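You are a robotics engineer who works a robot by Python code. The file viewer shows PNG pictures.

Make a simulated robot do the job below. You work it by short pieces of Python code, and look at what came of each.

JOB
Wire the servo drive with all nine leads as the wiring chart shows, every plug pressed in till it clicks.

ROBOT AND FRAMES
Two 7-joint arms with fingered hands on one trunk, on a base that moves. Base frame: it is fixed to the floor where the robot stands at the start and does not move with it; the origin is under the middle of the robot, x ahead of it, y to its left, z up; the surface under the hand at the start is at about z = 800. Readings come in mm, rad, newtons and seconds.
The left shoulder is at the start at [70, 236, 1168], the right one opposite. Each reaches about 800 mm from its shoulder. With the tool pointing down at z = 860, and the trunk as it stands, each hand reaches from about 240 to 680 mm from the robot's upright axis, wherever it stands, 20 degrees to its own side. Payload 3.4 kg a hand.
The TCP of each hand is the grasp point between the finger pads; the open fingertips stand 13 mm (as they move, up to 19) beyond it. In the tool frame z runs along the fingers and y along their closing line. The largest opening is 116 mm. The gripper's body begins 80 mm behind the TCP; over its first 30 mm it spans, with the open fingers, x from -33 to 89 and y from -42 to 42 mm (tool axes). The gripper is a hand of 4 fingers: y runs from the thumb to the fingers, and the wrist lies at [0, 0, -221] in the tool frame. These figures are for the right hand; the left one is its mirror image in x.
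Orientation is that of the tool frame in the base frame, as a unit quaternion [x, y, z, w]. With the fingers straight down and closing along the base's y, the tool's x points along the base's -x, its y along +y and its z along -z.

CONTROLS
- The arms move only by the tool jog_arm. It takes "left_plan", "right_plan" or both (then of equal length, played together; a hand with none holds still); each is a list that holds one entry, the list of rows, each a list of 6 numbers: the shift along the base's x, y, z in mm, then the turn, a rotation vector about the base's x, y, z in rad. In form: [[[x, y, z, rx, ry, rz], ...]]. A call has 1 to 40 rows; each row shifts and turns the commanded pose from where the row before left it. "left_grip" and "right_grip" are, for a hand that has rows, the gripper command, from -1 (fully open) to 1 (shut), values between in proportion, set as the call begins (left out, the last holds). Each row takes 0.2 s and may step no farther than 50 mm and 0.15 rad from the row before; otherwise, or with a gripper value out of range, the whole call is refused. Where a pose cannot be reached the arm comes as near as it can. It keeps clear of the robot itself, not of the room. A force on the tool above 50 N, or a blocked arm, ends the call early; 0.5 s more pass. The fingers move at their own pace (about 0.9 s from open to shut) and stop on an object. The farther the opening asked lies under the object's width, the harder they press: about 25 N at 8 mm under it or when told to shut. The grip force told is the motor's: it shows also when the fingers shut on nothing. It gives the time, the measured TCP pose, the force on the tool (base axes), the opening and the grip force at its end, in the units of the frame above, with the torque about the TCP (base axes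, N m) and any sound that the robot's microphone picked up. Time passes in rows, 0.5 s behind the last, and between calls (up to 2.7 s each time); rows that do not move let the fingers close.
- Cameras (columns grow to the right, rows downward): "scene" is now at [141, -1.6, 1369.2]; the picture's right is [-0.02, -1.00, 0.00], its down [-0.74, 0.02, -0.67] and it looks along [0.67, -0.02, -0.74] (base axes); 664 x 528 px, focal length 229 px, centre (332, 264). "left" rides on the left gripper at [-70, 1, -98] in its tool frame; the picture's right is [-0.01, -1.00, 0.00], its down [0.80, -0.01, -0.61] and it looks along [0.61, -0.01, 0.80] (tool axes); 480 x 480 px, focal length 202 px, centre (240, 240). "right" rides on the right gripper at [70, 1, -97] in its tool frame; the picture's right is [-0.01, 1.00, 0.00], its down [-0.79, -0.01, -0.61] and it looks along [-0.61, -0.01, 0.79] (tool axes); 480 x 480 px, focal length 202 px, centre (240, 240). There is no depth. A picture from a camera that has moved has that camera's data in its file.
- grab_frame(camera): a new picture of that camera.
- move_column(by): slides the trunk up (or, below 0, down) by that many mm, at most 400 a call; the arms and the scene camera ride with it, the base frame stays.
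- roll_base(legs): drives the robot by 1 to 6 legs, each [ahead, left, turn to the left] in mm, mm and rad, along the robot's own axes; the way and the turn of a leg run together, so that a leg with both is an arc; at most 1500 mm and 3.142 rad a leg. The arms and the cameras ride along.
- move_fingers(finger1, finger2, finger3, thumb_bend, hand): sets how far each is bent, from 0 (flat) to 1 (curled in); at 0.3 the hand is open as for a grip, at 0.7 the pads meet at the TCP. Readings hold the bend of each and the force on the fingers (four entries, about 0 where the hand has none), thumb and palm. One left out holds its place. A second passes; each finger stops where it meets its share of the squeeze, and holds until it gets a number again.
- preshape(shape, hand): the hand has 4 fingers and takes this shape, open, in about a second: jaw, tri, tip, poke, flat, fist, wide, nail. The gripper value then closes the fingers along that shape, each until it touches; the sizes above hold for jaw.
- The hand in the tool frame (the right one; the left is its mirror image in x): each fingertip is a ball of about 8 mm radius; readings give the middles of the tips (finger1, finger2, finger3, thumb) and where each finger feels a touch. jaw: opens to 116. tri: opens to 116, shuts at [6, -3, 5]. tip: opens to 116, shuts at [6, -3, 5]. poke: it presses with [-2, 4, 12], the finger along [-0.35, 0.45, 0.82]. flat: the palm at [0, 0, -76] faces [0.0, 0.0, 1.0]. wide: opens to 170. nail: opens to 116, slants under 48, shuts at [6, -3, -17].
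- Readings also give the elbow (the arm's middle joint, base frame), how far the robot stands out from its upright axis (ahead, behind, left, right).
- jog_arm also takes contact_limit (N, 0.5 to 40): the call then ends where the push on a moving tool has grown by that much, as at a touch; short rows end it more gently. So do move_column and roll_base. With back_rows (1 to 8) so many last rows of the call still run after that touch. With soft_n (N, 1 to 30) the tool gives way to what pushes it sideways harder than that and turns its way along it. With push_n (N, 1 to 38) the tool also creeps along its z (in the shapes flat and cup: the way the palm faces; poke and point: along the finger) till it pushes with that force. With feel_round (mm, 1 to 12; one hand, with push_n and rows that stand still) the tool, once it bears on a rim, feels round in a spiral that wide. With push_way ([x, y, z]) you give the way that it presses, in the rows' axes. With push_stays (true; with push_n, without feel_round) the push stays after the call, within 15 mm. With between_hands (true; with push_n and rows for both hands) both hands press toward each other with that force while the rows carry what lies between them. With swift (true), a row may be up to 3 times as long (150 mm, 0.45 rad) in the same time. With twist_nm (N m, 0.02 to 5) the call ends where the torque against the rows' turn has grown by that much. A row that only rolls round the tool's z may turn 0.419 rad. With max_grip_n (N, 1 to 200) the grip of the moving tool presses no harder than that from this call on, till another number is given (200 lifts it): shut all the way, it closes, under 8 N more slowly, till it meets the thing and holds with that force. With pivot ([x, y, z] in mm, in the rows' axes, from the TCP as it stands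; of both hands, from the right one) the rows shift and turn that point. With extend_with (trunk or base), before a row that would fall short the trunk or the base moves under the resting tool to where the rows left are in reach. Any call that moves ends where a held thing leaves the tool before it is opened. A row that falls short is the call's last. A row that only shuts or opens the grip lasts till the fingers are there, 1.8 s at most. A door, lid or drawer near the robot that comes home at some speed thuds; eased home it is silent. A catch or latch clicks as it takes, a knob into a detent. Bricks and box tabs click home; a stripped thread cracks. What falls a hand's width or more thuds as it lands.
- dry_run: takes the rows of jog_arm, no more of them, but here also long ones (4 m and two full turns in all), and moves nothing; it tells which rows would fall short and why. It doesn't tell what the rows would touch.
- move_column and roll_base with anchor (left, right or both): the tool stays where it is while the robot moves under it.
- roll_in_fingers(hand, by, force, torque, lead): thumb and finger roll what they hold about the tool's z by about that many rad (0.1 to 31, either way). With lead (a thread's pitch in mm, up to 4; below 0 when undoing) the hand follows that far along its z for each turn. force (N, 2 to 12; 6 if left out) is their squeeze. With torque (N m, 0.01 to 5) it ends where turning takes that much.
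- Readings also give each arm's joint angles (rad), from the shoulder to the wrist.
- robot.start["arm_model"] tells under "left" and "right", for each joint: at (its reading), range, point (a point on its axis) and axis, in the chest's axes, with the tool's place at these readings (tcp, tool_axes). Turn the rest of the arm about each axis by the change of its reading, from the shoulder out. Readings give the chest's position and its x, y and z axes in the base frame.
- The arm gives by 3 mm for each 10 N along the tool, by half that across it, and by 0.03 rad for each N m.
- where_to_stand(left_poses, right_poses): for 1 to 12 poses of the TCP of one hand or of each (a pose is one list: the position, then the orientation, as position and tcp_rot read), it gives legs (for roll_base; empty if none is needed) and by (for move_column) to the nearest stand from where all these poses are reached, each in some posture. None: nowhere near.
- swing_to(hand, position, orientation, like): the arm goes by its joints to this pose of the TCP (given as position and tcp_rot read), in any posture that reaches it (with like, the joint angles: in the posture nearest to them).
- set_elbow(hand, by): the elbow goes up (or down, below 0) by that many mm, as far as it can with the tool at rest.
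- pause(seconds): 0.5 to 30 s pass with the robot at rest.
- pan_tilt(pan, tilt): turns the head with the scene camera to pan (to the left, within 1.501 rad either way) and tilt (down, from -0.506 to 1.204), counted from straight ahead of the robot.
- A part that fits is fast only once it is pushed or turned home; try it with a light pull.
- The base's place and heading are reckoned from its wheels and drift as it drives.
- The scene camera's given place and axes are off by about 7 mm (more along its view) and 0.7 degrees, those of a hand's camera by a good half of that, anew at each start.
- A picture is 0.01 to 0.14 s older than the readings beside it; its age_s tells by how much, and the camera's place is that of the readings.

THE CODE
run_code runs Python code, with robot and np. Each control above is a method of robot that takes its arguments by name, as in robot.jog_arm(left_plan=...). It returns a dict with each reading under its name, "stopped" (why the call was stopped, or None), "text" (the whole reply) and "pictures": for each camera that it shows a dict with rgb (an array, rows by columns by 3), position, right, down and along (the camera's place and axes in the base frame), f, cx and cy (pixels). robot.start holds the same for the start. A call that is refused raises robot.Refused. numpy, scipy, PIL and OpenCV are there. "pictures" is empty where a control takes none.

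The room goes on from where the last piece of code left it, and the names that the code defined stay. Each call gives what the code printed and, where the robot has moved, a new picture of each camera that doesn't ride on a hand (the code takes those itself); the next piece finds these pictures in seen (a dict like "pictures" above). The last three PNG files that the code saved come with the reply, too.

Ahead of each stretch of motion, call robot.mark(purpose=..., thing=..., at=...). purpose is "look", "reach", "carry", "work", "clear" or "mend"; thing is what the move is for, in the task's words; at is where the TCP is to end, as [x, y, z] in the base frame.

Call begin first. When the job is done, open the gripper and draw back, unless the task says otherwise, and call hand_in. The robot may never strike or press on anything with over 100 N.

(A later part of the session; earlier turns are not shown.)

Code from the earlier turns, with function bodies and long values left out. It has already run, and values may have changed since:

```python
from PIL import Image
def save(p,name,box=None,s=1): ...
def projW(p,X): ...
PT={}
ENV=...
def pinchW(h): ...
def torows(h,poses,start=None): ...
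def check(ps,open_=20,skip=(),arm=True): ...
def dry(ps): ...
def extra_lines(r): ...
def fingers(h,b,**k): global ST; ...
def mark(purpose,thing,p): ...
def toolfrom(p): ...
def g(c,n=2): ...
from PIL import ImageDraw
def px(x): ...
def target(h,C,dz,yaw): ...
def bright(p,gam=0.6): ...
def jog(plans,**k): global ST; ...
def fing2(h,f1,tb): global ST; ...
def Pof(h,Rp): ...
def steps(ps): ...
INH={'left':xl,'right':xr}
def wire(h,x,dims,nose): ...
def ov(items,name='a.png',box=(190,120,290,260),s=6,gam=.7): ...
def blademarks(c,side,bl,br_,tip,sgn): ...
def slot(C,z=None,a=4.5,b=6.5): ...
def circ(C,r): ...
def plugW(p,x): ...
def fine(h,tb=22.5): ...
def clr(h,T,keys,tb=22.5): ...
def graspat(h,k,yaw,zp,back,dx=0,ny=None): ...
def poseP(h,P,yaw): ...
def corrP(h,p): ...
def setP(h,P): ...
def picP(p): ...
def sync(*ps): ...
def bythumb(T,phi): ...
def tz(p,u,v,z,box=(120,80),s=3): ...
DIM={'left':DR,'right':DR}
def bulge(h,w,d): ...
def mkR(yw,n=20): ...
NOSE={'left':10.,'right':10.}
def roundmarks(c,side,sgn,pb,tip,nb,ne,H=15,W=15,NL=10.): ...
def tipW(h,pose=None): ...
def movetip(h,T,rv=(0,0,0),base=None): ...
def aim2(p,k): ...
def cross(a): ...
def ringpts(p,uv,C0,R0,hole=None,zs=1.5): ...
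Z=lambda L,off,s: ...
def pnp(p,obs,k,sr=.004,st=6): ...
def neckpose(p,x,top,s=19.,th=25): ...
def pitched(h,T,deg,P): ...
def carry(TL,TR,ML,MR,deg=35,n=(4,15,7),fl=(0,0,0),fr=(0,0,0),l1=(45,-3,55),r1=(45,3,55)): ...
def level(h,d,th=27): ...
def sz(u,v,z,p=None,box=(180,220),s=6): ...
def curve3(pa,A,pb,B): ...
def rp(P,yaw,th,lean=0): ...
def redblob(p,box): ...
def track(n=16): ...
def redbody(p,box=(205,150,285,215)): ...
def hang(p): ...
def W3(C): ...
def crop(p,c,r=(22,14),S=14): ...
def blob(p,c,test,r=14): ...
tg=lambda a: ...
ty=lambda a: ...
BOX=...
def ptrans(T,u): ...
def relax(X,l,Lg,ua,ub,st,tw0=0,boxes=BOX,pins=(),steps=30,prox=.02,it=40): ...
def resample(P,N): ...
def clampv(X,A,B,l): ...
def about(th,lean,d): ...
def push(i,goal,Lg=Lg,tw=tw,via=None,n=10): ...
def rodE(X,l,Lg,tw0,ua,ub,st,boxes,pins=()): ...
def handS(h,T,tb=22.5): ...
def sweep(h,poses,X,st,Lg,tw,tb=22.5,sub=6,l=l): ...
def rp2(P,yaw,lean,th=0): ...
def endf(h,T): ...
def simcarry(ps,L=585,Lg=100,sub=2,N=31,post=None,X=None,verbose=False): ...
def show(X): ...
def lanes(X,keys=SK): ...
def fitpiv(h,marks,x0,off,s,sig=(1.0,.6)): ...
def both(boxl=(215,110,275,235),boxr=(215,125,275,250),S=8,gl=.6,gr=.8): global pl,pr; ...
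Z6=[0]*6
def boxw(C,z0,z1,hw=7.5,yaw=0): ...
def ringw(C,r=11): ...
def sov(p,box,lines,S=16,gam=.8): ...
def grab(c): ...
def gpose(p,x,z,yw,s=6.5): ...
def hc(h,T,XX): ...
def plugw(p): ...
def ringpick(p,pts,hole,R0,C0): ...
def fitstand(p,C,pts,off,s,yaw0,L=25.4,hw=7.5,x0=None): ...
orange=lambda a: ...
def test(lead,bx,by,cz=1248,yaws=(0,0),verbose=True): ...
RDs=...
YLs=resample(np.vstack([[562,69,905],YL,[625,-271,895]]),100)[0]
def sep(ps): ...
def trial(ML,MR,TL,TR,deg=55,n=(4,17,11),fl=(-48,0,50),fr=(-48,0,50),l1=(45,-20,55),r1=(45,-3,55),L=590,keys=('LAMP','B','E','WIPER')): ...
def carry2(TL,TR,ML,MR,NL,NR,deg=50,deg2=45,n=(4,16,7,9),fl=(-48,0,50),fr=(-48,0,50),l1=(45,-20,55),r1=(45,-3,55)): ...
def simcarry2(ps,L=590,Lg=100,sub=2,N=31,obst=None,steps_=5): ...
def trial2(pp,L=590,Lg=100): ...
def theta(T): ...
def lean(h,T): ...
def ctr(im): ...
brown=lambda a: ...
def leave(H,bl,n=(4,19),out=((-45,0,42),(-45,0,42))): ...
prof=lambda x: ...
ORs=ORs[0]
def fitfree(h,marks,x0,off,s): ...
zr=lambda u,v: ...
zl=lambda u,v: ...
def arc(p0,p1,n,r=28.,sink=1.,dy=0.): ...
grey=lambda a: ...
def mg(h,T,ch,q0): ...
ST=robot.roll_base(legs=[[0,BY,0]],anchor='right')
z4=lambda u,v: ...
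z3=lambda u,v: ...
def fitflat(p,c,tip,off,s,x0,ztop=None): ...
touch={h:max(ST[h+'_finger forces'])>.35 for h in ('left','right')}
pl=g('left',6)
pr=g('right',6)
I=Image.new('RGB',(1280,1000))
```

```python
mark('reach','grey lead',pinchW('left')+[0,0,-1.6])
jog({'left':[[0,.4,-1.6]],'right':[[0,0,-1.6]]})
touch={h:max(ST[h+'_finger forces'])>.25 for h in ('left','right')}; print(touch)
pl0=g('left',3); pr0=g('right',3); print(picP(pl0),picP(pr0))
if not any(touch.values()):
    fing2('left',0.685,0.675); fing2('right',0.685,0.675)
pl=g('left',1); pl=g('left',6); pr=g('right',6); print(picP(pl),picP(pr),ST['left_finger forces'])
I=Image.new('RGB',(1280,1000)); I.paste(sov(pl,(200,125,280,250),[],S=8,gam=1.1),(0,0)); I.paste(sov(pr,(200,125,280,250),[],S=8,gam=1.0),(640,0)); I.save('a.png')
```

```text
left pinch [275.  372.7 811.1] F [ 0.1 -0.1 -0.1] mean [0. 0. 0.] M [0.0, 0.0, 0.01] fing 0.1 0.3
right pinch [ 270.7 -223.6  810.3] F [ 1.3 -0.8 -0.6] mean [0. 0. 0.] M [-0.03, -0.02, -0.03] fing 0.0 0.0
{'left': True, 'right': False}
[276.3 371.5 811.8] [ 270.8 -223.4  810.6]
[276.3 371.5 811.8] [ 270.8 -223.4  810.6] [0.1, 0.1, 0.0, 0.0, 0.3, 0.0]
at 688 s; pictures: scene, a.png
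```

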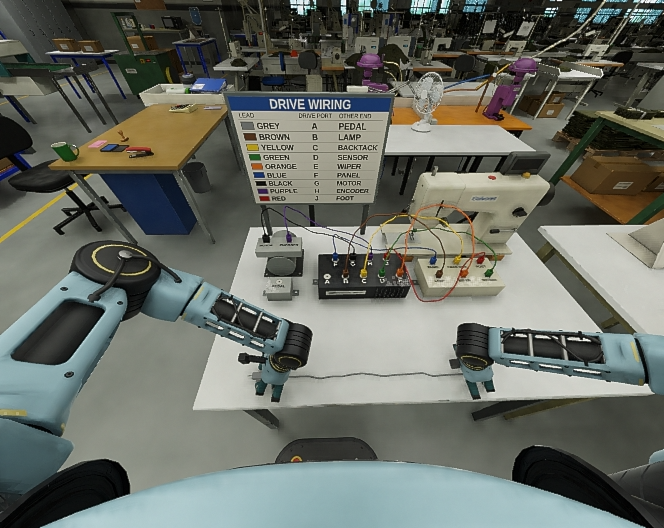

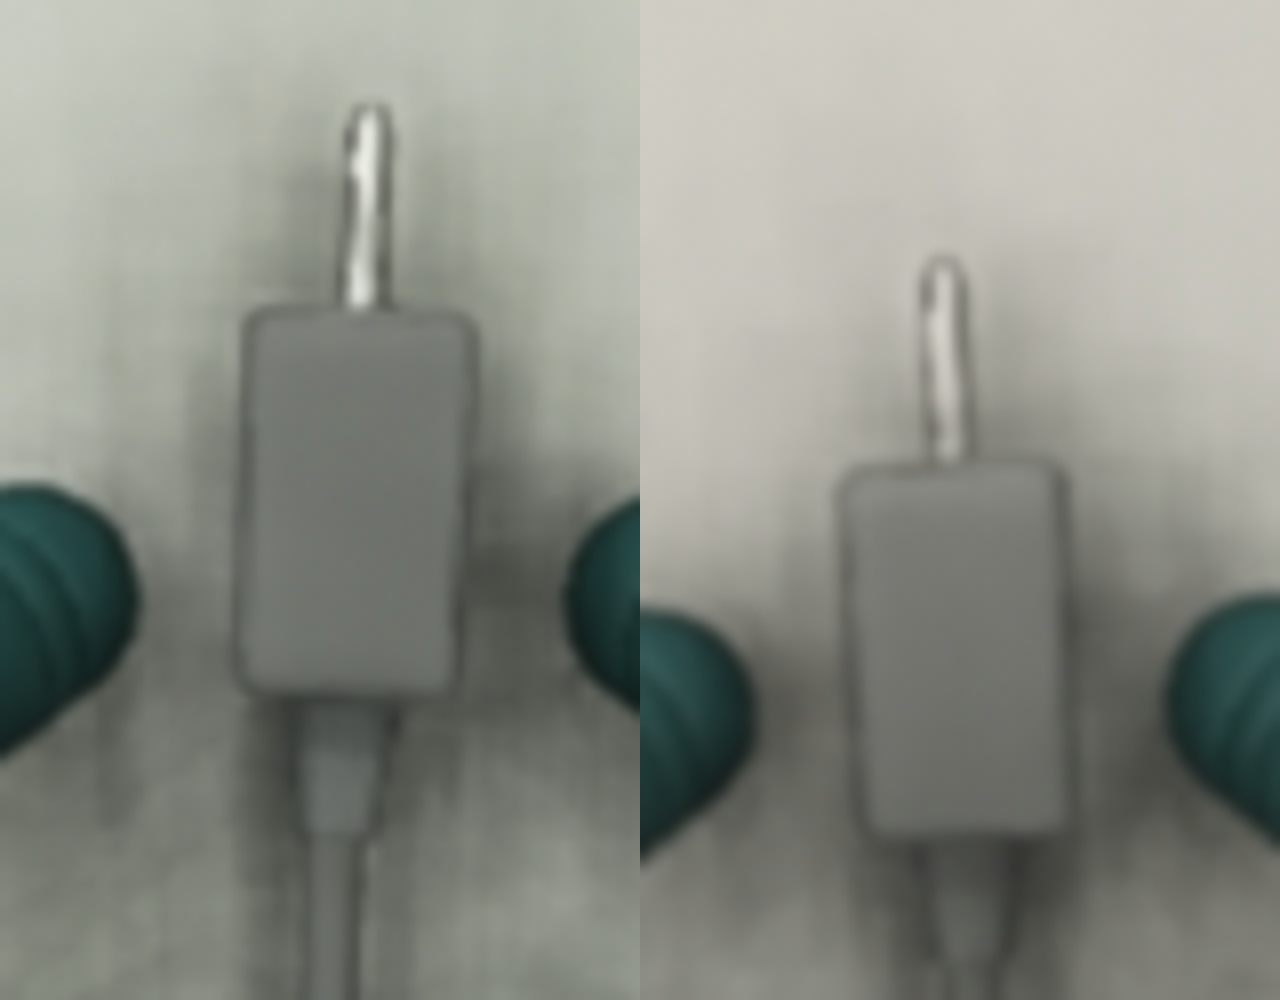

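```python
jog({'left':[[0,0,1.0],Z6],'right':[[0,0,.7],Z6]})
pl0=g('left',3); pr0=g('right',3); print(picP(pl0),picP(pr0))
touch={h:max(ST[h+'_finger forces'])>.25 for h in ('left','right')}; print(touch)
if not any(touch.values()) and not ST['stopped']:
    fing2('left',0.685,0.675); fing2('right',0.685,0.675)
pl=g('left',1); pl=g('left',6); pr=g('right',6); print(picP(pl),picP(pr),ST['left_finger forces'])
I=Image.new('RGB',(1280,1000)); I.paste(sov(pl,(200,125,280,250),[],S=8,gam=1.1),(0,0)); I.paste(sov(pr,(200,125,280,250),[],S=8,gam=1.0),(640,0)); I.save('a.png')
```

```text
left pinch [275.8 371.3 813. ] F [ 0.5 -0.4 -0.2] mean [0. 0. 0.] M [-0.02, 0.02, 0.01] fing 0.0 0.0
right pinch [ 270.7 -223.6  810.2] F [-0.4 -1.2 -0.1] mean [0. 0. 0.] M [-0.01, -0.02, 0.03] fing 0.0 0.0
[276.4 372.4 812.5] [ 270.8 -223.3  810.4]
{'left': False, 'right': False}
left bend [0.66, 0.66, 0.66, 0.66] forces [8.1, 0.0, 0.0, 0.0, 7.9, 0.0] tips [-18.7, 13.9, 6.6] [-17.7, -13.3, 4.7] F [-0.3 -0.2  0.8]
right bend [0.66, 0.66, 0.66, 0.68] forces [9.4, 0.1, 0.0, 0.0, 7.8, 0.0] tips [19.3, 13.9, 6.8] [18.7, -13.7, 5.8] F [-0.7  0.2  1.7]
[276.3 372.4 812.6] [ 271.4 -223.7  812. ] [8.4, 0.0, 0.1, 0.1, 8.4, 0.0]
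at 692 s; pictures: scene, a.png
```

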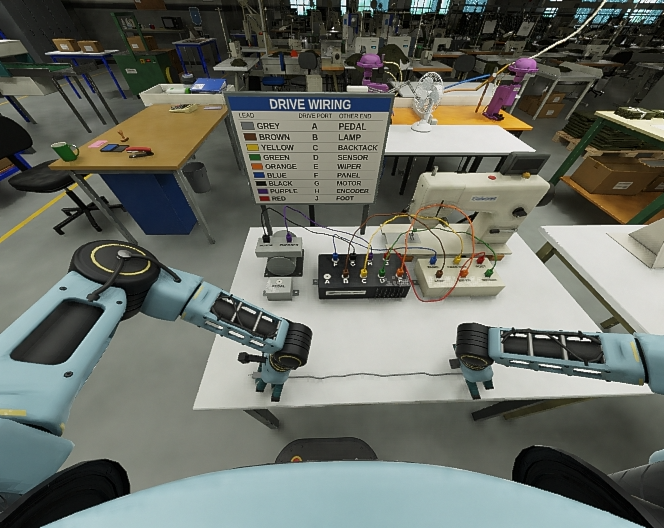

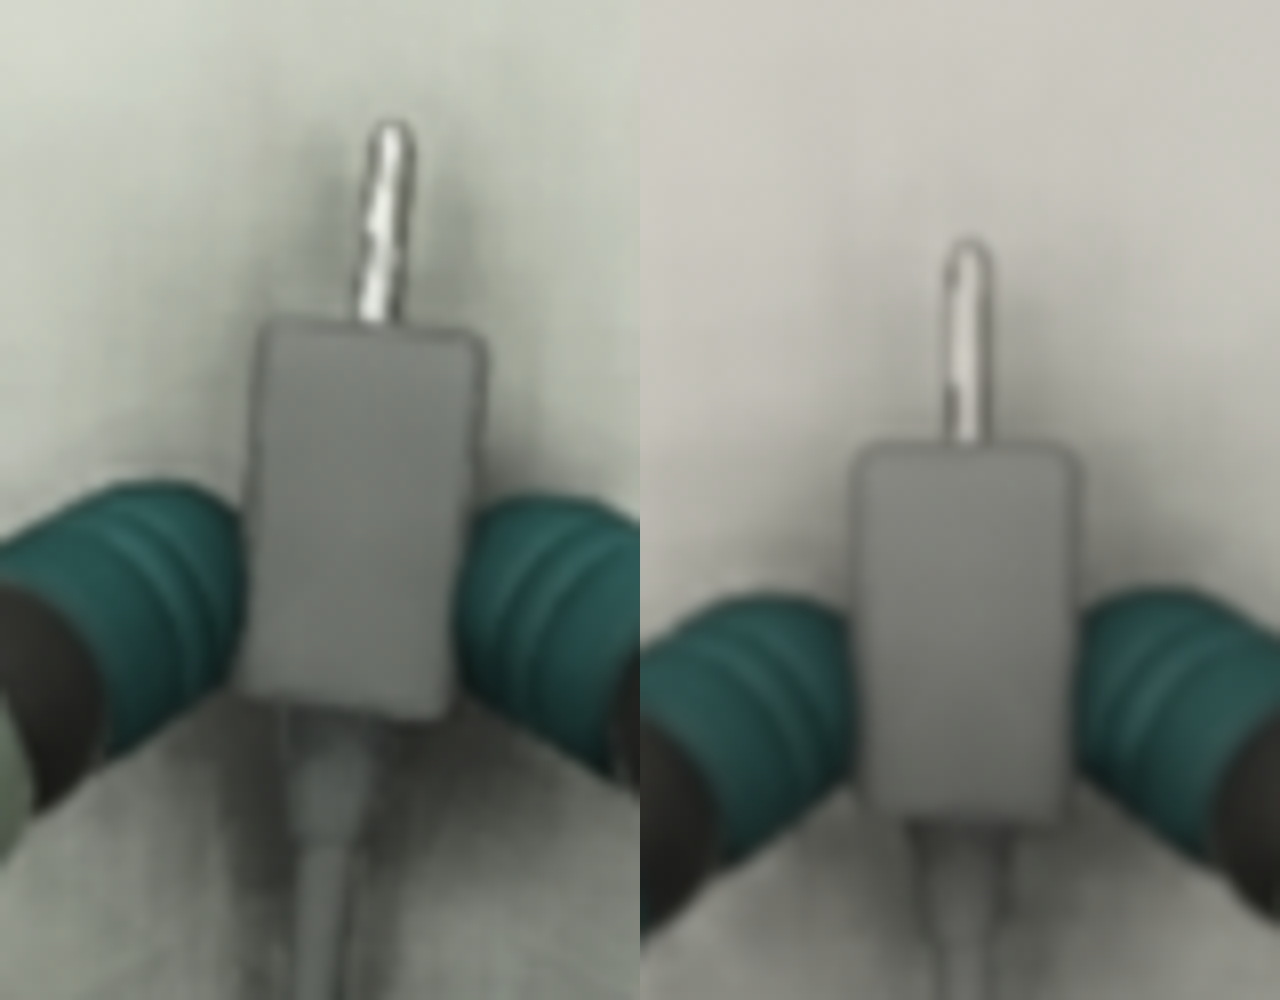

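```python
NOSE['left']=NOSE['right']=14.4
def rm(c,pb,tip,nb,ne): return roundmarks(c,None,1,pb,tip,nb,ne,NL=14.4)
G0={'left':np.array([5.5,0,3.7,0,0,0.]),'right':np.array([5.3,0,4.3,0,0,0.])}
INH['left']=fitpiv('left',rm([(258,317),(490,336),(447,722),(232,698)],378,(393,115),335,325),G0['left'],(200,125),8)
INH['right']=fitpiv('right',rm([(211,441),(442,441),(430,822),(219,820)],327,(329,235),321,325),G0['right'],(200,125),8)
G0={h:INH[h].copy() for h in INH}; sync(pl,pr)
if len(BOX)==7: BOX+= [([617,277,895],[690,424,929]),([600,300,800],[770,400,905]),([835,-10,950],[860,480,1320])]
BRs=resample([(561.4,129.8,903),(566,128,940),(590,120,978),(625,106,1001),(698,50,1007),(725,-30,1003),(690,-110,1003),(620,-170,975),(572,-185,930),(564,-186,893)],100)[0]
PUs=resample([(668,318,963),(685,321,998),(725,326,1014),(761,329,1006),(786,284,963),(785,209,895),(740,110,890),(670,55,925),(638,40,905)],100)[0]
BKs=resample([(668,394,965),(690,396,1000),(740,397,1006),(783,396,983),(790,320,920),(771,244,880),(720,150,895),(660,108,925),(637,100,905)],100)[0]
BLs=resample([(637,160,903),(650,160,932),(685,160,935),(717,159,917),(735,90,880)],40)[0]
OB=np.vstack([resample(BRs,70)[0][2:35],resample(PUs,70)[0][:45],resample(BKs,70)[0][:45],resample(BLs,20)[0],[[668,318,z] for z in range(935,965,6)]])
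TL=target('left',PT['PEDAL']+[.7,-.5,0],36,-10); TR=target('right',PT['A']+[1,-1.3,0],36,-2)
def trial3(pp,L=590,Lg=115):
    check(pp,open_=14); steps(pp)
    print('span',[round(np.linalg.norm(endf('left',a)[0]-endf('right',b)[0])) for a,b in zip(pp['left'],pp['right'])])
    for h in pp: print(h,'to brown,purple,black,yellow,orange',[min(hc(h,T,C) for T in pp[h]) for C in (BRs,PUs,BKs,YLs,ORs)])
    print('hands',round(sep(pp)))
    Xh,hist=simcarry2(pp,L=L,Lg=Lg,obst=OB)
    for i in range(4,len(hist),3):
        XX=resample(hist[i],100)[0]; print(i,'mid',XX[50].round(),'minz %.0f'%XX[:,2].min(),[round(np.linalg.norm(XX[:,None]-C[None],axis=2).min()) for C in (BRs,PUs,BKs,RDs)])
    print('held',show(Xh)); return Xh
pp=carry2(TL,TR,[560,490,1100],[560,-25,1105],[605,385,1115],[605,165,1125],deg=42,deg2=38,n=(4,17,6,11),fl=(-20,0,40),fr=(-35,0,50),l1=(35,2,62),r1=(35,6,62))
Xh=trial3(pp); r=dry(pp)
```

```text
left [s 4.9 lat -0.1 top 3.4 yaw 5.4 pitch -0.9] roll 0.5 res [0.3, -0.5, -0.1, -0.1, -0.1, 0.1, -0.3, 0.5, -0.3, 0.0, 0.1, 0.0, 0.1, 0.0, 0.2, 0.0]
right [s 5.2 lat 0.2 top 4.1 yaw 1.0 pitch 0.9] roll 0.1 res [0.3, -0.1, -0.2, 0.1, 0.3, 0.0, -0.4, 0.1, -0.0, 0.0, -0.1, -0.1, 0.4, 0.0, -0.2, 0.0]
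left 40 rows; clearance (9.3, 'table', 'tip', 0) margin 0.41 err 0.0 [0.91, 0.88, -1.53, 1.8, -0.29, -0.72, 0.16]
right 40 rows; clearance (8.4, 'table', 'tip', 0) margin 0.35 err 0.0 [1.18, 0.23, -1.77, 1.51, 0.02, -1.31, 0.19]
left 40 max step 25.8 turn 0.103
right 40 max step 32.7 turn 0.102
span [580, 580, 579, 578, 575, 571, 567, 562, 558, 554, 550, 546, 542, 539, 535, 532, 529, 526, 523, 520, 517, 502, 465, 415, 366, 317, 268, 228, 205, 193, 182, 173, 167, 164, 163, 163, 163, 163, 163, 163]
left to brown,purple,black,yellow,orange [173, 102, 99, 232, 349]
right to brown,purple,black,yellow,orange [34, 141, 102, 76, 119]
hands 55
4 mid [286.  77. 816.] minz 816 [260, 361, 362, 187]
7 mid [321. 101. 862.] minz 862 [230, 315, 319, 148]
10 mid [361. 127. 913.] minz 913 [201, 272, 276, 134]
13 mid [406. 154. 960.] minz 960 [160, 235, 235, 137]
16 mid [455. 181. 999.] minz 999 [125, 198, 196, 148]
19 mid [ 508.  209. 1034.] minz 1034 [101, 165, 164, 145]
22 mid [ 548.  231. 1042.] minz 1042 [91, 135, 144, 156]
25 mid [ 581.  232. 1004.] minz 1004 [68, 90, 119, 213]
28 mid [666. 224. 962.] minz 962 [65, 13, 76, 198]
31 mid [736. 223. 954.] minz 954 [80, 7, 74, 209]
34 mid [763. 227. 967.] minz 967 [74, 7, 72, 209]
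37 mid [765. 228. 983.] minz 921 [54, 7, 73, 198]
held [[574, 347, 957], [643, 327, 991], [716, 292, 985], [756, 225, 974], [724, 155, 984], [647, 145, 999], [578, 177, 976]]
every row is in reach
left fingertips at the last pose, as now bent (base frame): [[853.0, 380.0, 903.0], [847.0, 380.0, 948.0], [862.0, 419.0, 944.0], [862.0, 406.0, 902.0]]
right fingertips at the last pose, as now bent (base frame): [[838.0, 247.0, 921.0], [835.0, 255.0, 966.0], [827.0, 214.0, 966.0], [833.0, 220.0, 922.0]]
at 692 s; pictures: scene
```

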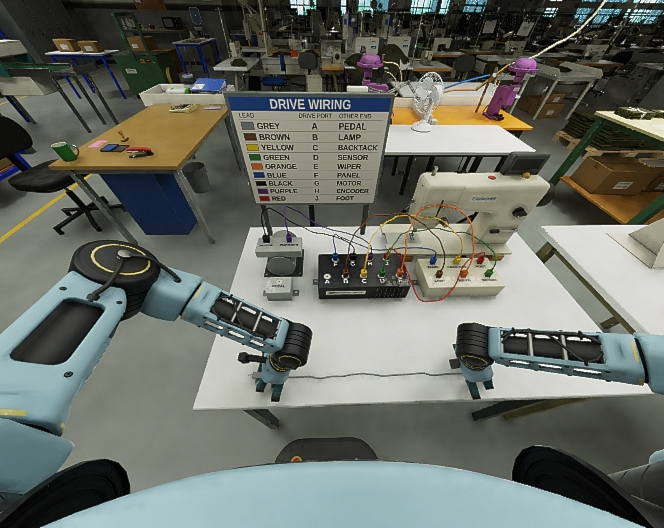

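```python
mark('carry','grey lead to A and PEDAL',Pof('left',TL))
rows={h:torows(h,pp[h]) for h in pp}
ST=robot.jog_arm(**{h+'_plan':[rows[h][:3]] for h in rows}); print(ST['stopped'])
ok=ST['stopped'] is None
for h in rows:
    f=ST[h+'_finger forces']; print(h,f,ST[h+'_bend'],ST[h+'_fingertips'][0],ST[h+'_fingertips'][3]); ok&=min(f[0],f[4])>6
if ok:
    ST=robot.jog_arm(**{h+'_plan':[rows[h][3:]] for h in rows}); print(ST['stopped']); extra_lines(ST)
    for h in rows: print(h,pinchW(h),ST[h+'_finger forces'],ST[h+'_bend'],ST[h+'_fingertips'][0],ST[h+'_fingertips'][3])
both(boxl=(200,115,280,245),boxr=(200,125,280,255),S=8,gl=.8,gr=.8)
ps=g('scene',4); save(ps,'b.png',box=(210,170,450,340),s=5.5)
im=Image.new('RGB',(1440,720)); im.paste(Image.fromarray(bright(pl,.9)['rgb']).resize((720,720),Image.LANCZOS),(0,0)); im.paste(Image.fromarray(bright(pr,.8)['rgb']).resize((720,720),Image.LANCZOS),(720,0)); im.save('c.png')
```

```text
None
left [8.3, 0.1, 0.0, 0.0, 8.3, 0.0] [0.66, 0.66, 0.66, 0.66] [-18.7, 13.9, 6.6] [-17.7, -13.3, 4.7]
right [9.7, 0.1, 0.1, 0.1, 9.8, 0.0] [0.65, 0.66, 0.66, 0.65] [19.4, 14.8, 5.7] [18.1, -10.9, 2.2]
None
left [554.3 351.2 903.4] [7.9, 0.0, 0.1, 0.0, 7.9, 0.0] [0.66, 0.66, 0.66, 0.66] [-18.7, 13.9, 6.6] [-17.7, -13.3, 4.7]
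right [559.9 188.8 923.2] [9.4, 0.1, 0.0, 0.1, 9.4, 0.1] [0.64, 0.66, 0.66, 0.65] [20.0, 16.0, 5.7] [18.1, -10.9, 2.2]
left pinch [556.5 350.1 902.6] tip [560.5 349.  870.6]
right pinch [559.2 187.  924. ] tip [562.4 186.8 891.7]
at 702 s; pictures: scene, a.png, b.png, c.png
```

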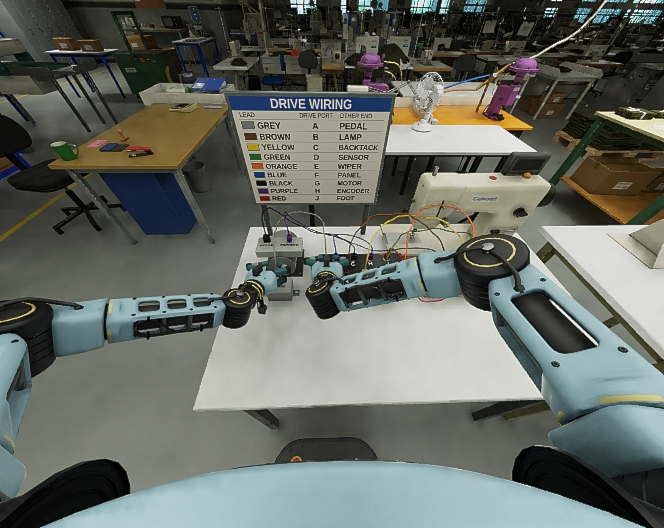

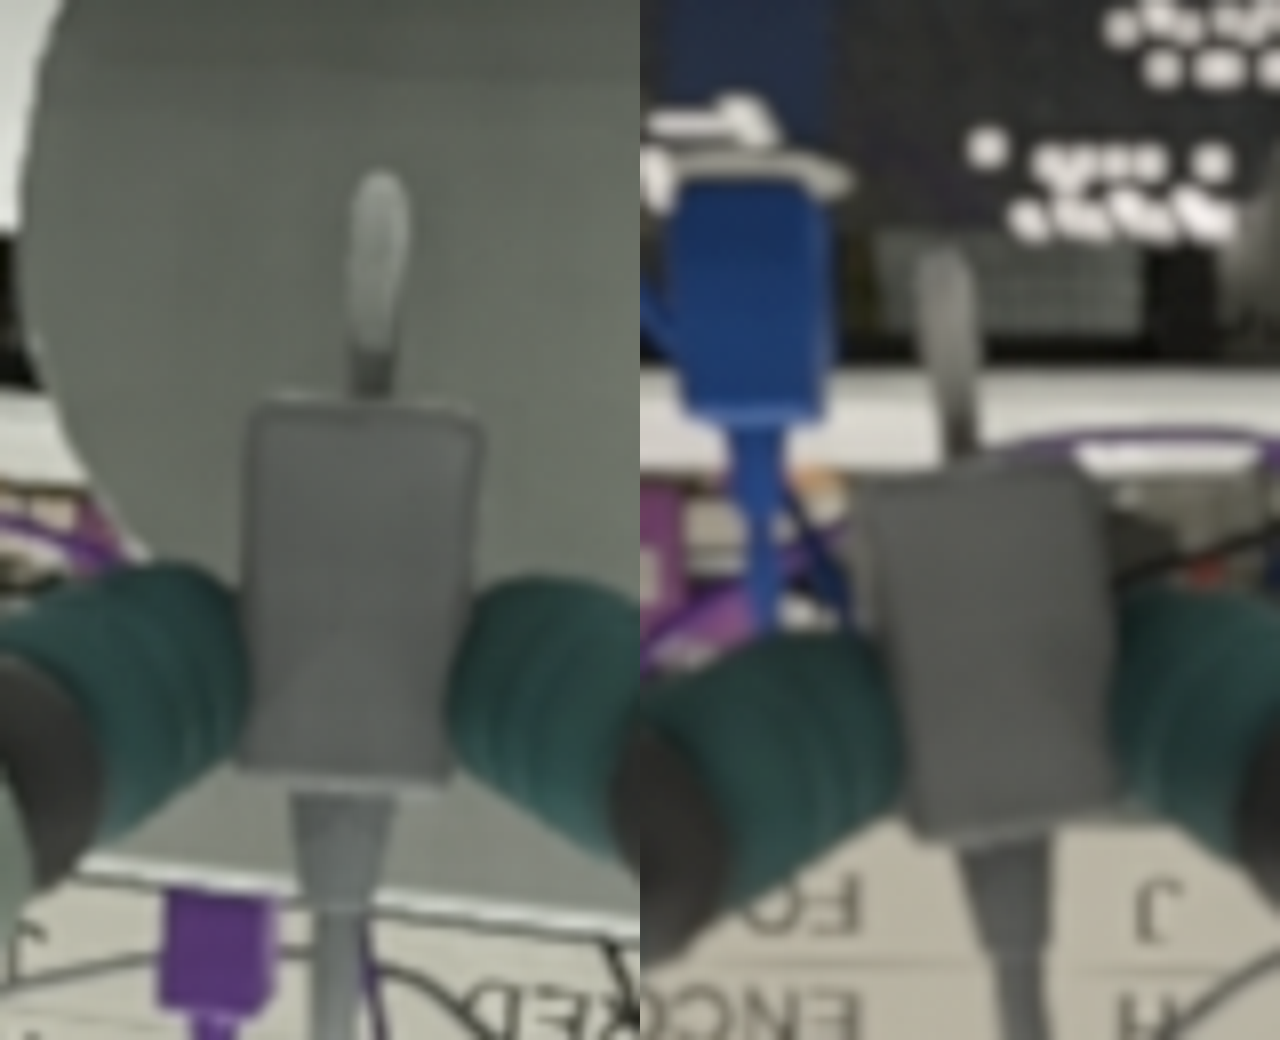

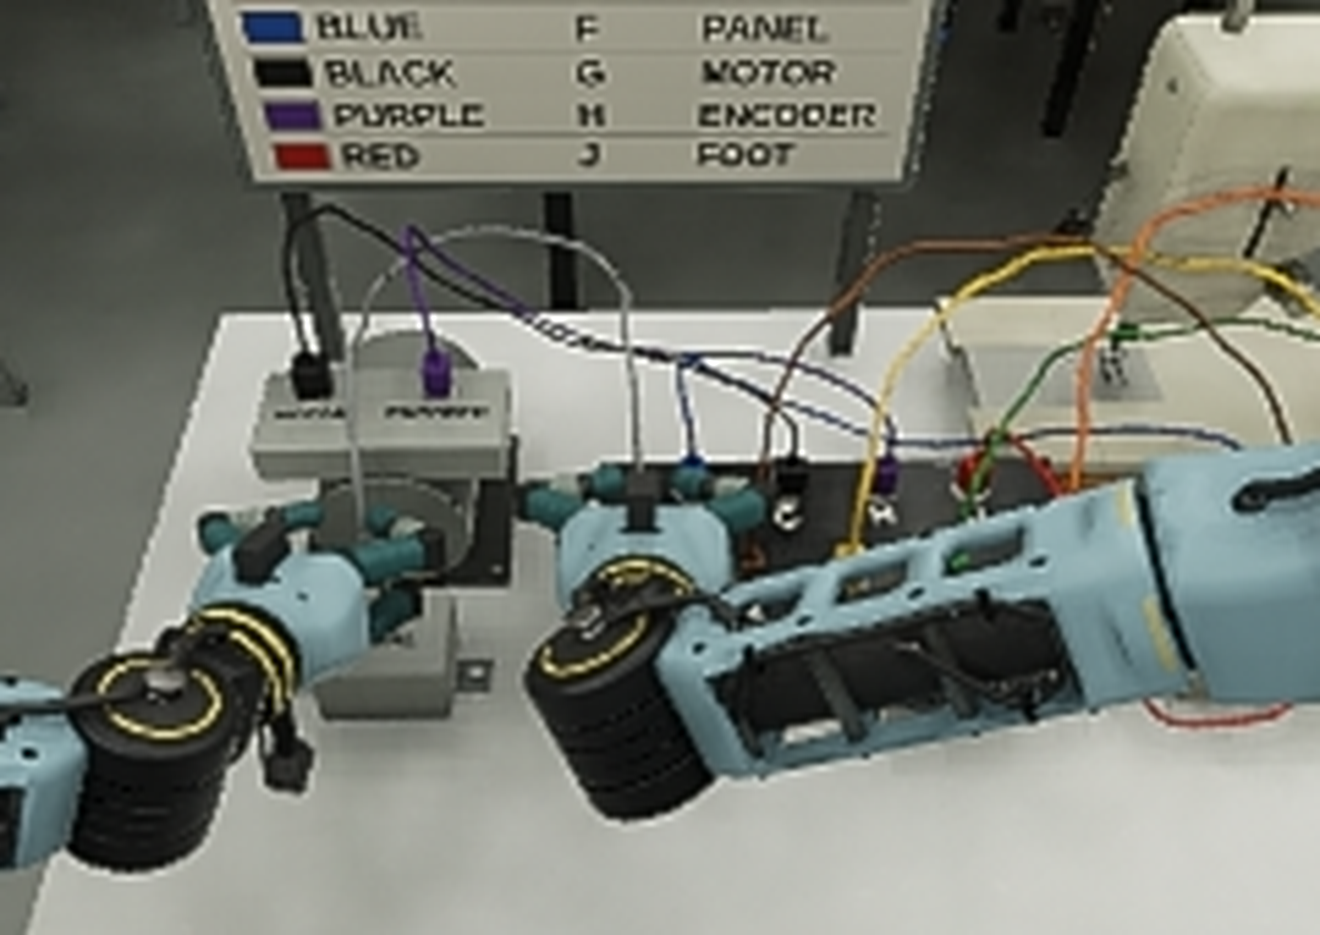

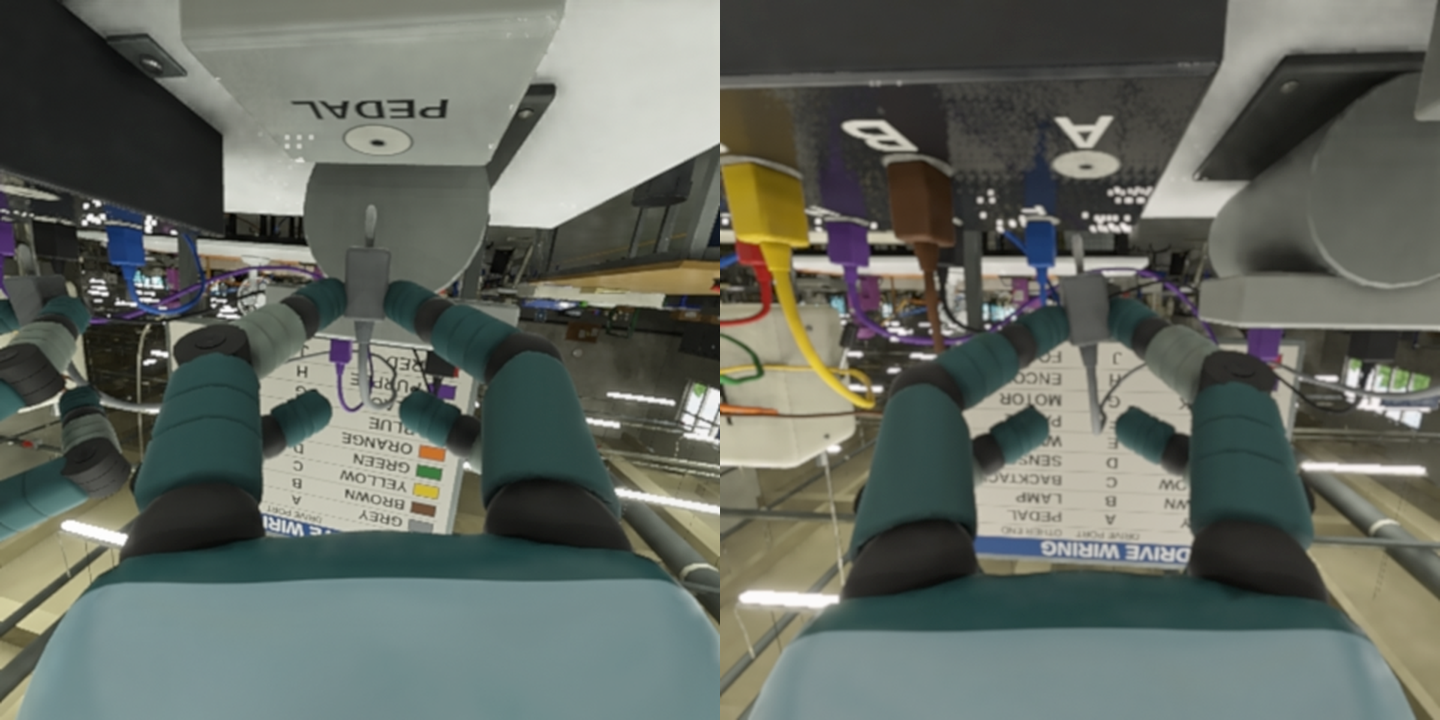

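```python
import inspect
both((200,85,280,225),(200,95,280,235),7)
```

```text
left pinch [556.5 350.1 902.6] tip [560.5 349.  870.6]
right pinch [559.2 187.  924. ] tip [562.4 186.8 891.7]
at 702 s; pictures: a.png
```

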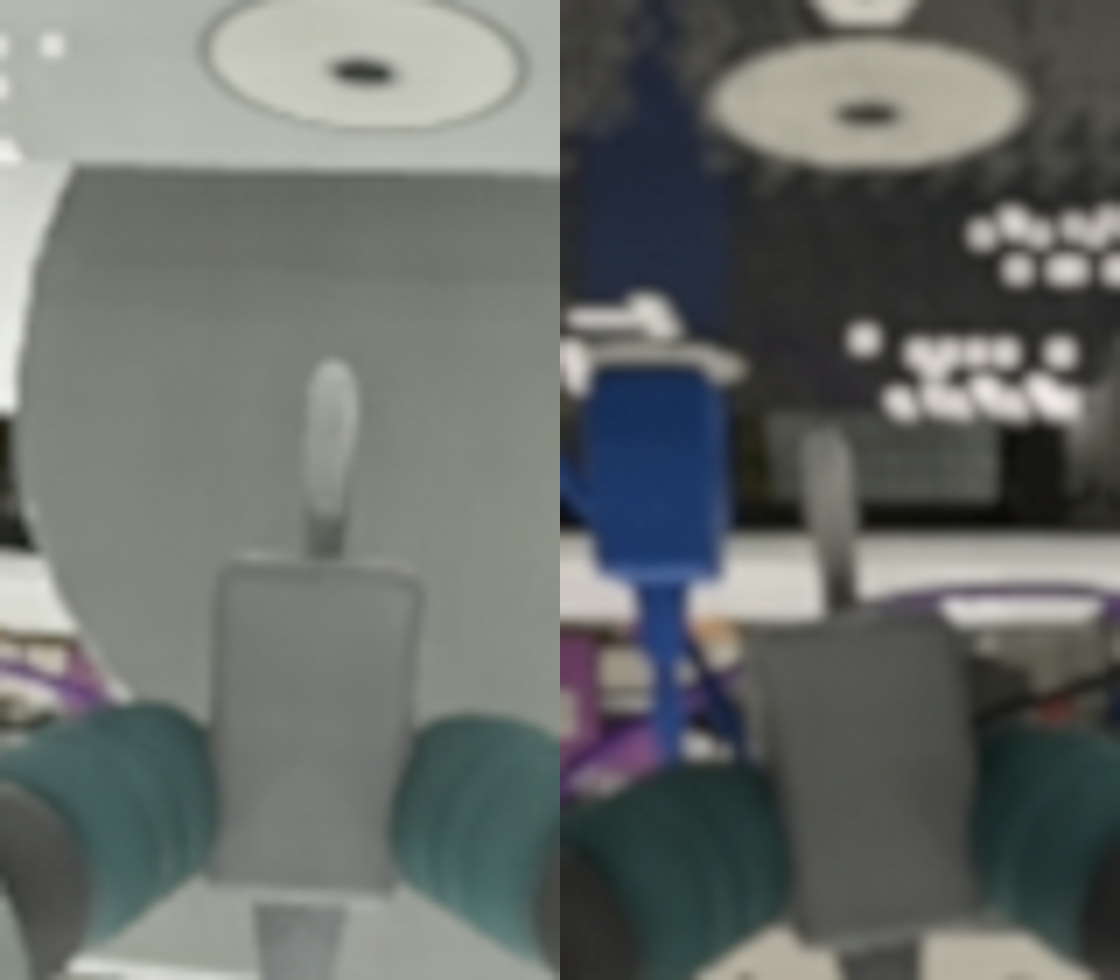

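```python
both((200,115,280,235),(200,125,280,245),8,gl=.8,gr=.55)
```

```text
left pinch [556.5 350.1 902.6] tip [560.5 349.  870.6]
right pinch [559.2 187.  924. ] tip [562.4 186.8 891.7]
at 702 s; pictures: a.png
```

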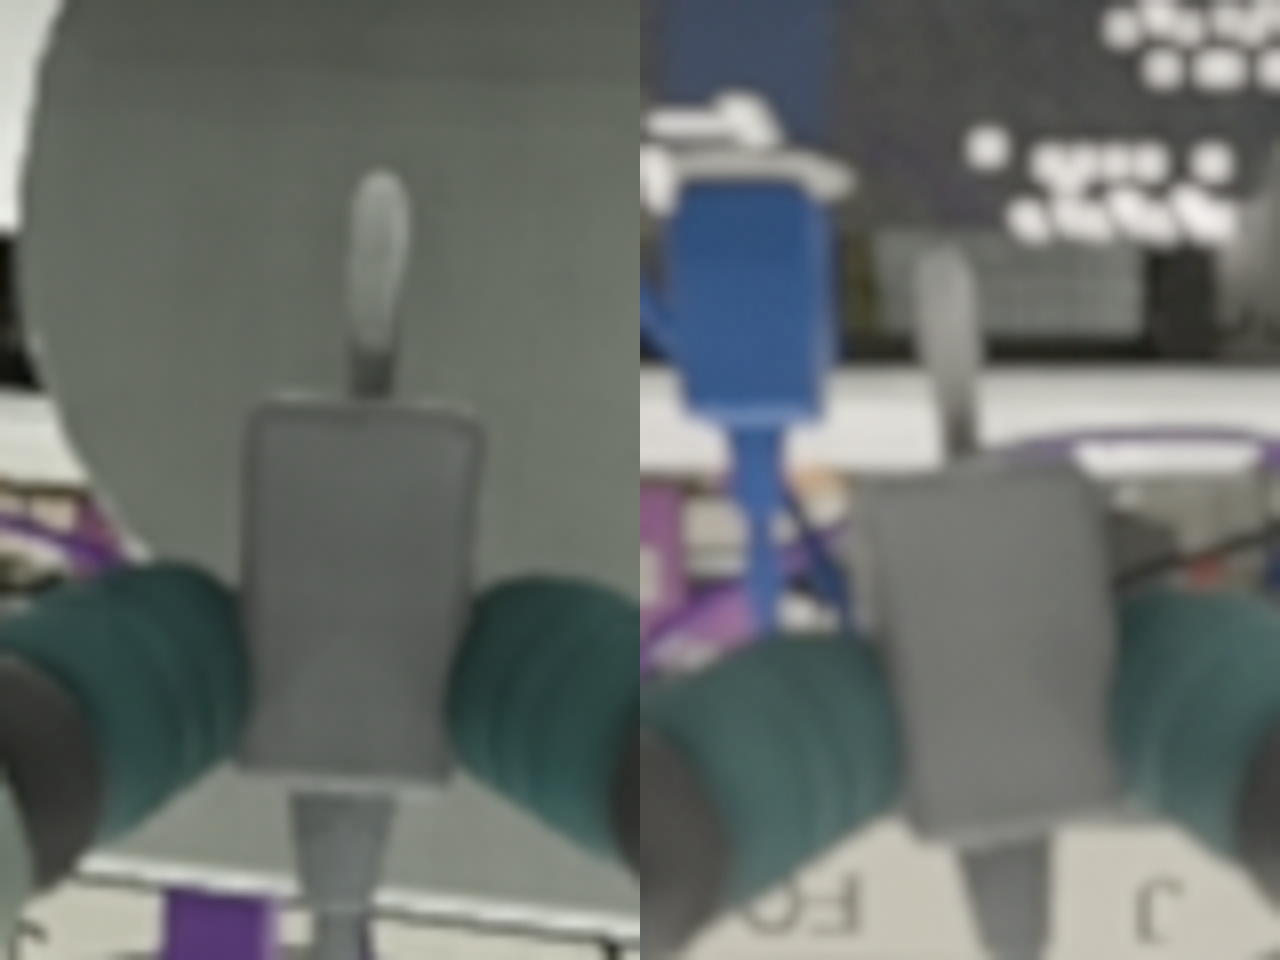

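```python
mL=rm([(248,404),(486,418),(454,792),(238,780)],372,(381,170),344,341)
mR=rm([(218,484),(450,462),(485,812),(275,842)],322,(305,246),365,381)
xl=fitpiv('left',mL,G0['left'],(200,115),8); xl2=fitfree('left',mL,G0['left'],(200,115),8)
xr=fitpiv('right',mR,G0['right'],(200,125),8); xr2=fitfree('right',mR,G0['right'],(200,125),8)
print(px(G0['left']),px(G0['right']))
ov([(pl,xl,DIM['left'],14.4),(pr,xr,DIM['right'],14.4)],box=(205,125,275,245),s=8)
for h,x,p in (('left',xl,pl),('right',xr,pr),('left',xl2,pl),('right',xr2,pr)):
    INH[h]=x; T=toolfrom(p); print(h,tipW(h,T),lean(h,T),theta(T))
INH['left']=xl; INH['right']=xr
```

```text
left [s 4.6 lat -0.1 top 3.4 yaw 3.0 pitch -10.3] roll 1.3 res [0.4, -0.4, -0.2, -0.5, -0.3, 0.8, 0.1, 0.7, -0.2, 0.0, 0.1, -0.4, 0.2, 0.0, -0.1, 0.0]
left [s 4.7 lat -0.1 top 1.7 yaw 3.0 pitch -12.0] roll 1.2 res [0.5, -0.0, -0.4, -0.2, -0.5, 0.2, 0.3, 0.2, -0.3, 0.0, 0.1, -0.2, 0.2, 0.0, -0.1, 0.0]
 tips in plug frame [array([ -5.5, -13.6,  -2.3]), array([-5.5, 13.7, -1.5])]
right [s 3.6 lat 2.5 top 3.3 yaw -6.3 pitch -7.5] roll -4.0 res [0.7, -0.2, -0.1, -1.1, -0.4, 1.1, -0.2, 1.0, 0.1, 0.0, -0.5, -0.7, 0.5, 0.0, -0.2, 0.0]
right [s 3.5 lat 2.5 top 0.8 yaw -6.5 pitch -9.4] roll -3.2 res [0.9, 0.4, -0.4, -0.6, -0.8, 0.4, 0.0, 0.2, 0.3, 0.0, -0.4, -0.2, 0.5, 0.0, -0.2, 0.0]
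 tips in plug frame [array([-3.8, 13.2, -0.1]), array([ -3.6, -14. ,   0.8])]
[s 4.9 lat -0.1 top 3.4 yaw 5.4 pitch -0.9] [s 5.2 lat 0.2 top 4.1 yaw 1.0 pitch 0.9]
left [556.  348.8 870.1] [-9.6 -0.3] 23.924445149650822
right [559.2 185.1 892.8] [-8.9 -7.2] 26.1078632211695
left [556.8 348.7 869.9] [-11.2  -0. ] 23.924445149650822
right [560.7 185.1 892.7] [-10.8  -7.2] 26.1078632211695
at 702 s; pictures: a.png
```

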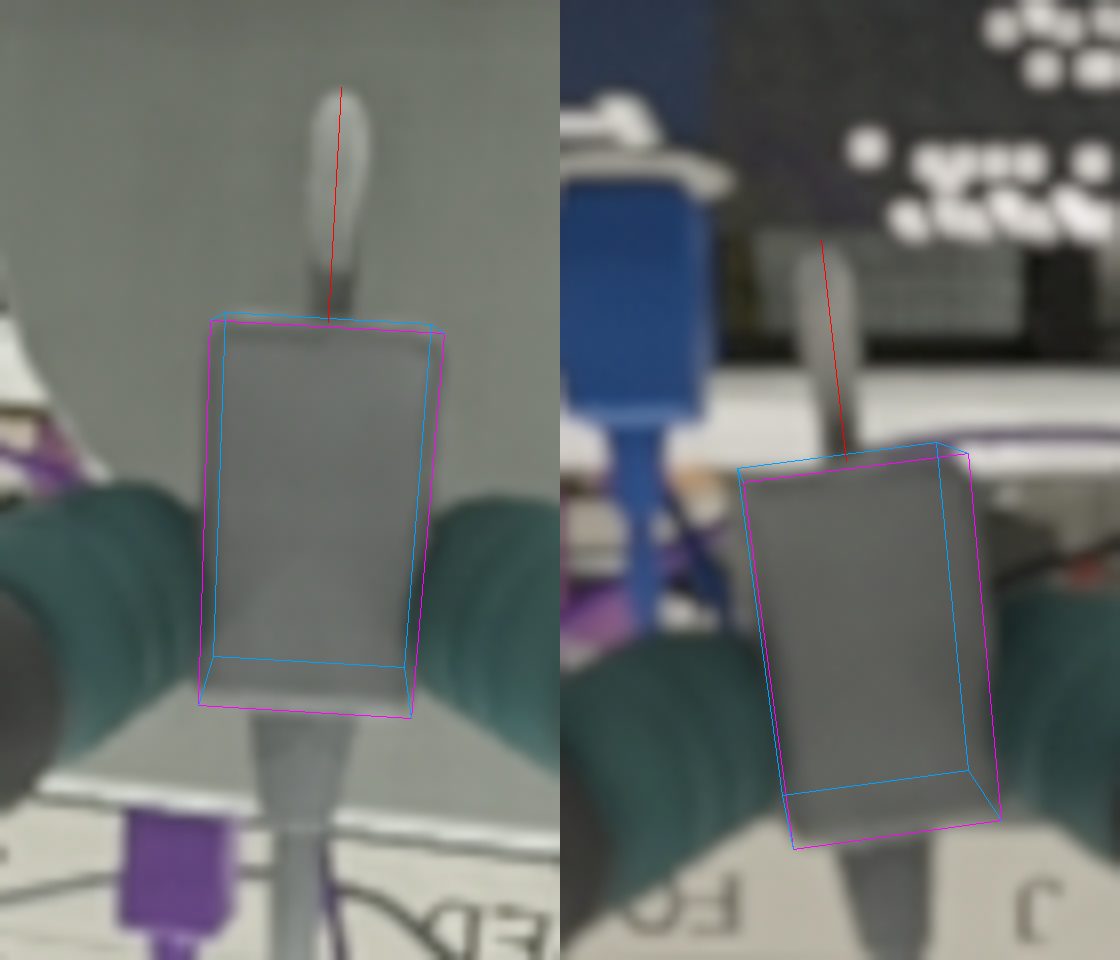

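```python
PT['nB']=PT['B']+[0,0,35]; PT['nF']=PT['F']+[0,0,35]; PT['nG']=PT['G']+[0,0,35]
al=aim2(pl,'PEDAL'); ar=aim2(pr,'A')
def full(p,keys,box,S,gam=.7):
    im=Image.fromarray(bright(p,gam)['rgb']).crop(box).resize(((box[2]-box[0])*S,(box[3]-box[1])*S),Image.BICUBIC); d=ImageDraw.Draw(im)
    for k in keys:
        u,v=(projW(p,PT[k])-box[:2])*S; d.ellipse([u-3,v-3,u+3,v+3],outline=(255,0,255)); d.text((u+5,v),k,fill=(255,0,255))
    return im
full(pl,['PEDAL','pBL','pBR','pFL','pFR','mFL','mFR','dBL','dFL','A','F'],(40,0,440,300),3).save('a.png')
full(pr,['A','B','C','F','G','nB','nC','nF','nG','dBL','dFL','PEDAL','pBR','pFR'],(40,0,440,300),3).save('b.png')
print(ENV.keys())
```

```text
left PEDAL ring [552.9 352.4 848.5] r 10.97 by size [555.2 352.1 847.4] map [556.9 350.6 848.5] 
   tip [556.  348.8 870.1] lean [-9.5 -0.3] pinch [556.5 350.1 902.6] cam [442.8 368.1 899.1]
right A ring [564.3 188.1 869.3] r 11.49 by size [558.6 188.2 871.5] map [560.9 189.9 869.3] 
   tip [559.2 185.1 892.8] lean [-8.8 -7.2] pinch [559.2 187.  924. ] cam [443.9 191.3 916.7]
dict_keys(['table', 'drive', 'mach', 'ped', 'motbox', 'motor', 'bed', 'head', 'chart', 'knob', 'lever', 'pF', 'pPANEL', 'pG', 'pMOTOR', 'pH', 'pENC', 'fins', 'pedtab', 'tab', 'pFOOT', 'pJ', 'arm', 'pillar', 'pD', 'pSENSOR', 'pC', 'pBACKTACK', 'pE', 'pWIPER', 'pB', 'nB', 'pLAMP'])
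at 702 s; pictures: a.png, b.png
```

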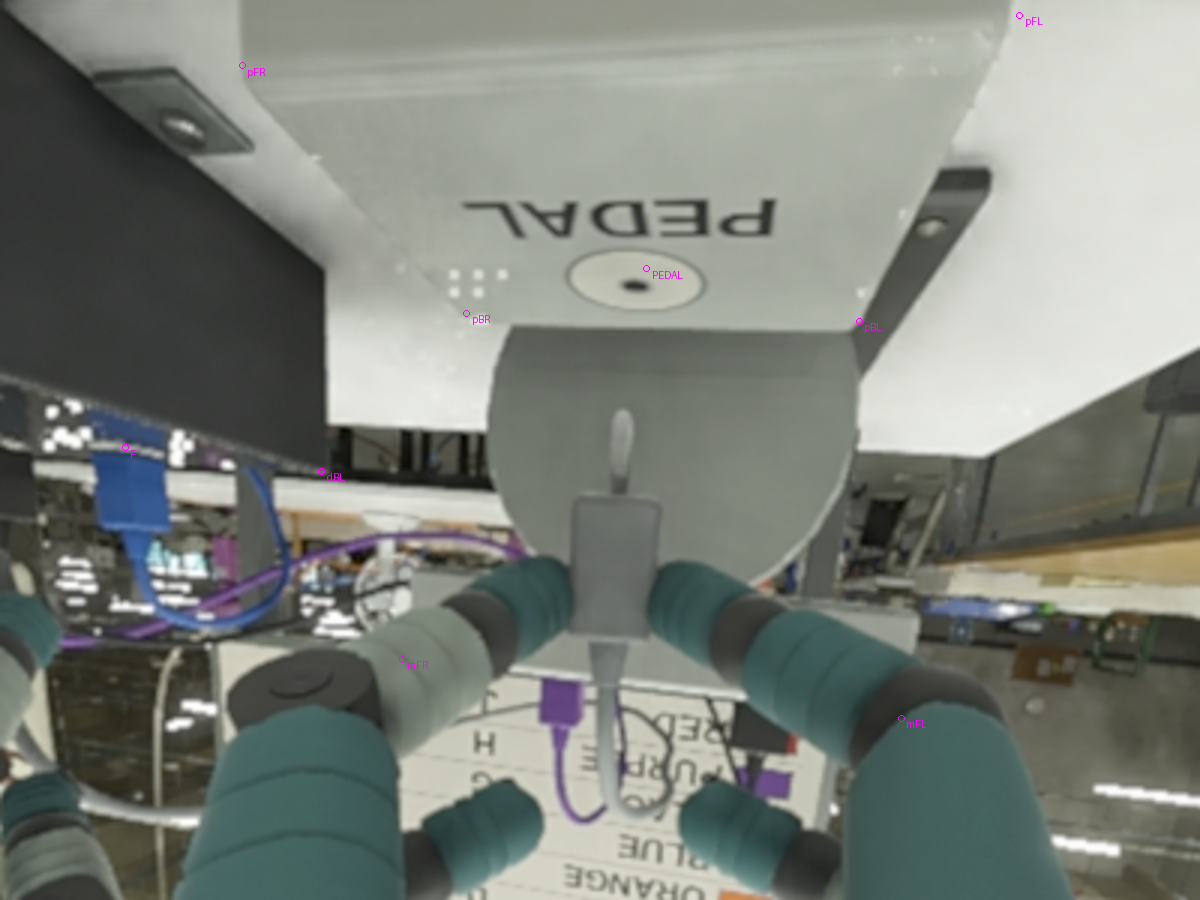

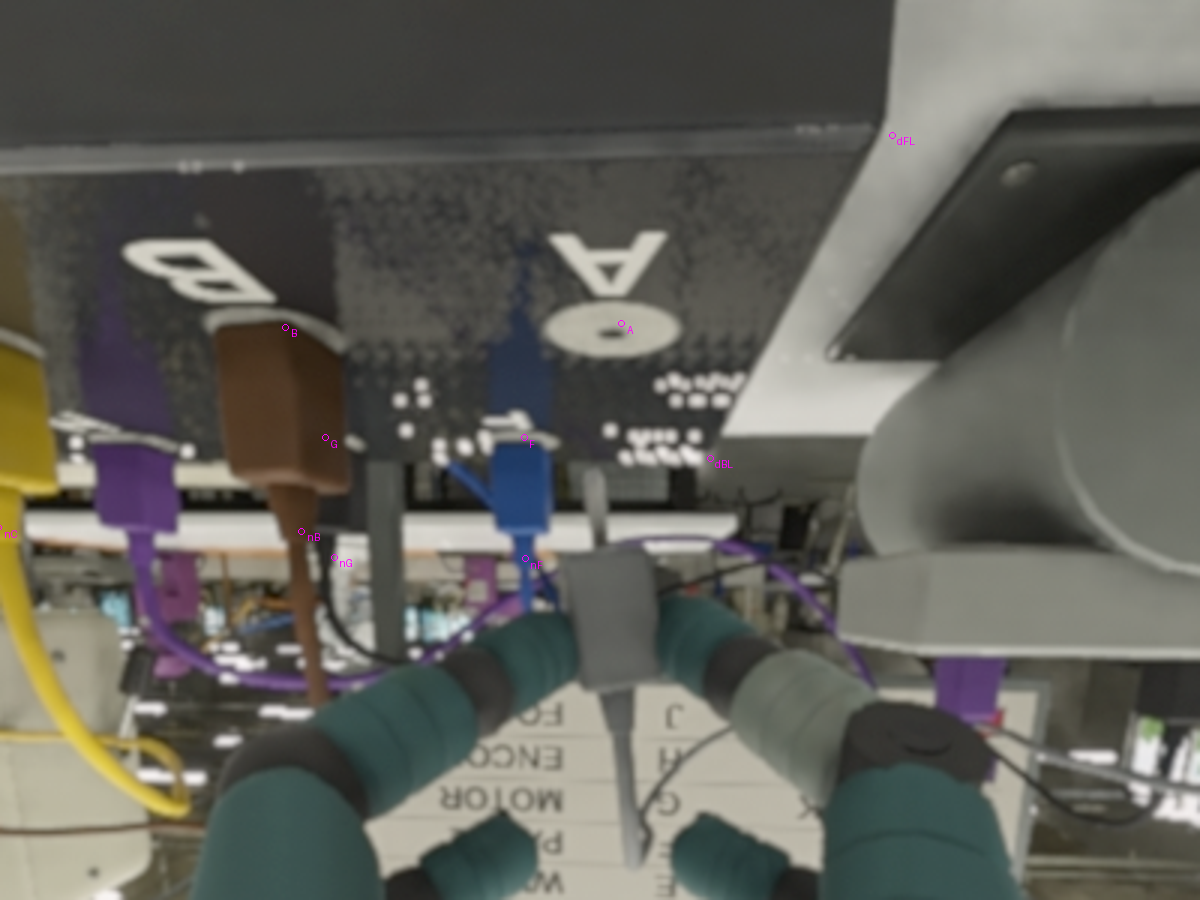

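```python
im=Image.new('RGB',(1280,1280))
im.paste(Image.fromarray(bright(pl,1.)['rgb']).crop((220,76,284,108)).resize((1280,640),Image.BICUBIC),(0,0))
im.paste(Image.fromarray(bright(pr,.8)['rgb']).crop((212,94,276,126)).resize((1280,640),Image.BICUBIC),(0,640)); im.save('a.png')
Image.fromarray(bright(pr,.6)['rgb']).crop((60,90,300,200)).resize((1440,660),Image.BICUBIC).save('b.png')
```

```text
at 702 s; pictures: a.png, b.png
```

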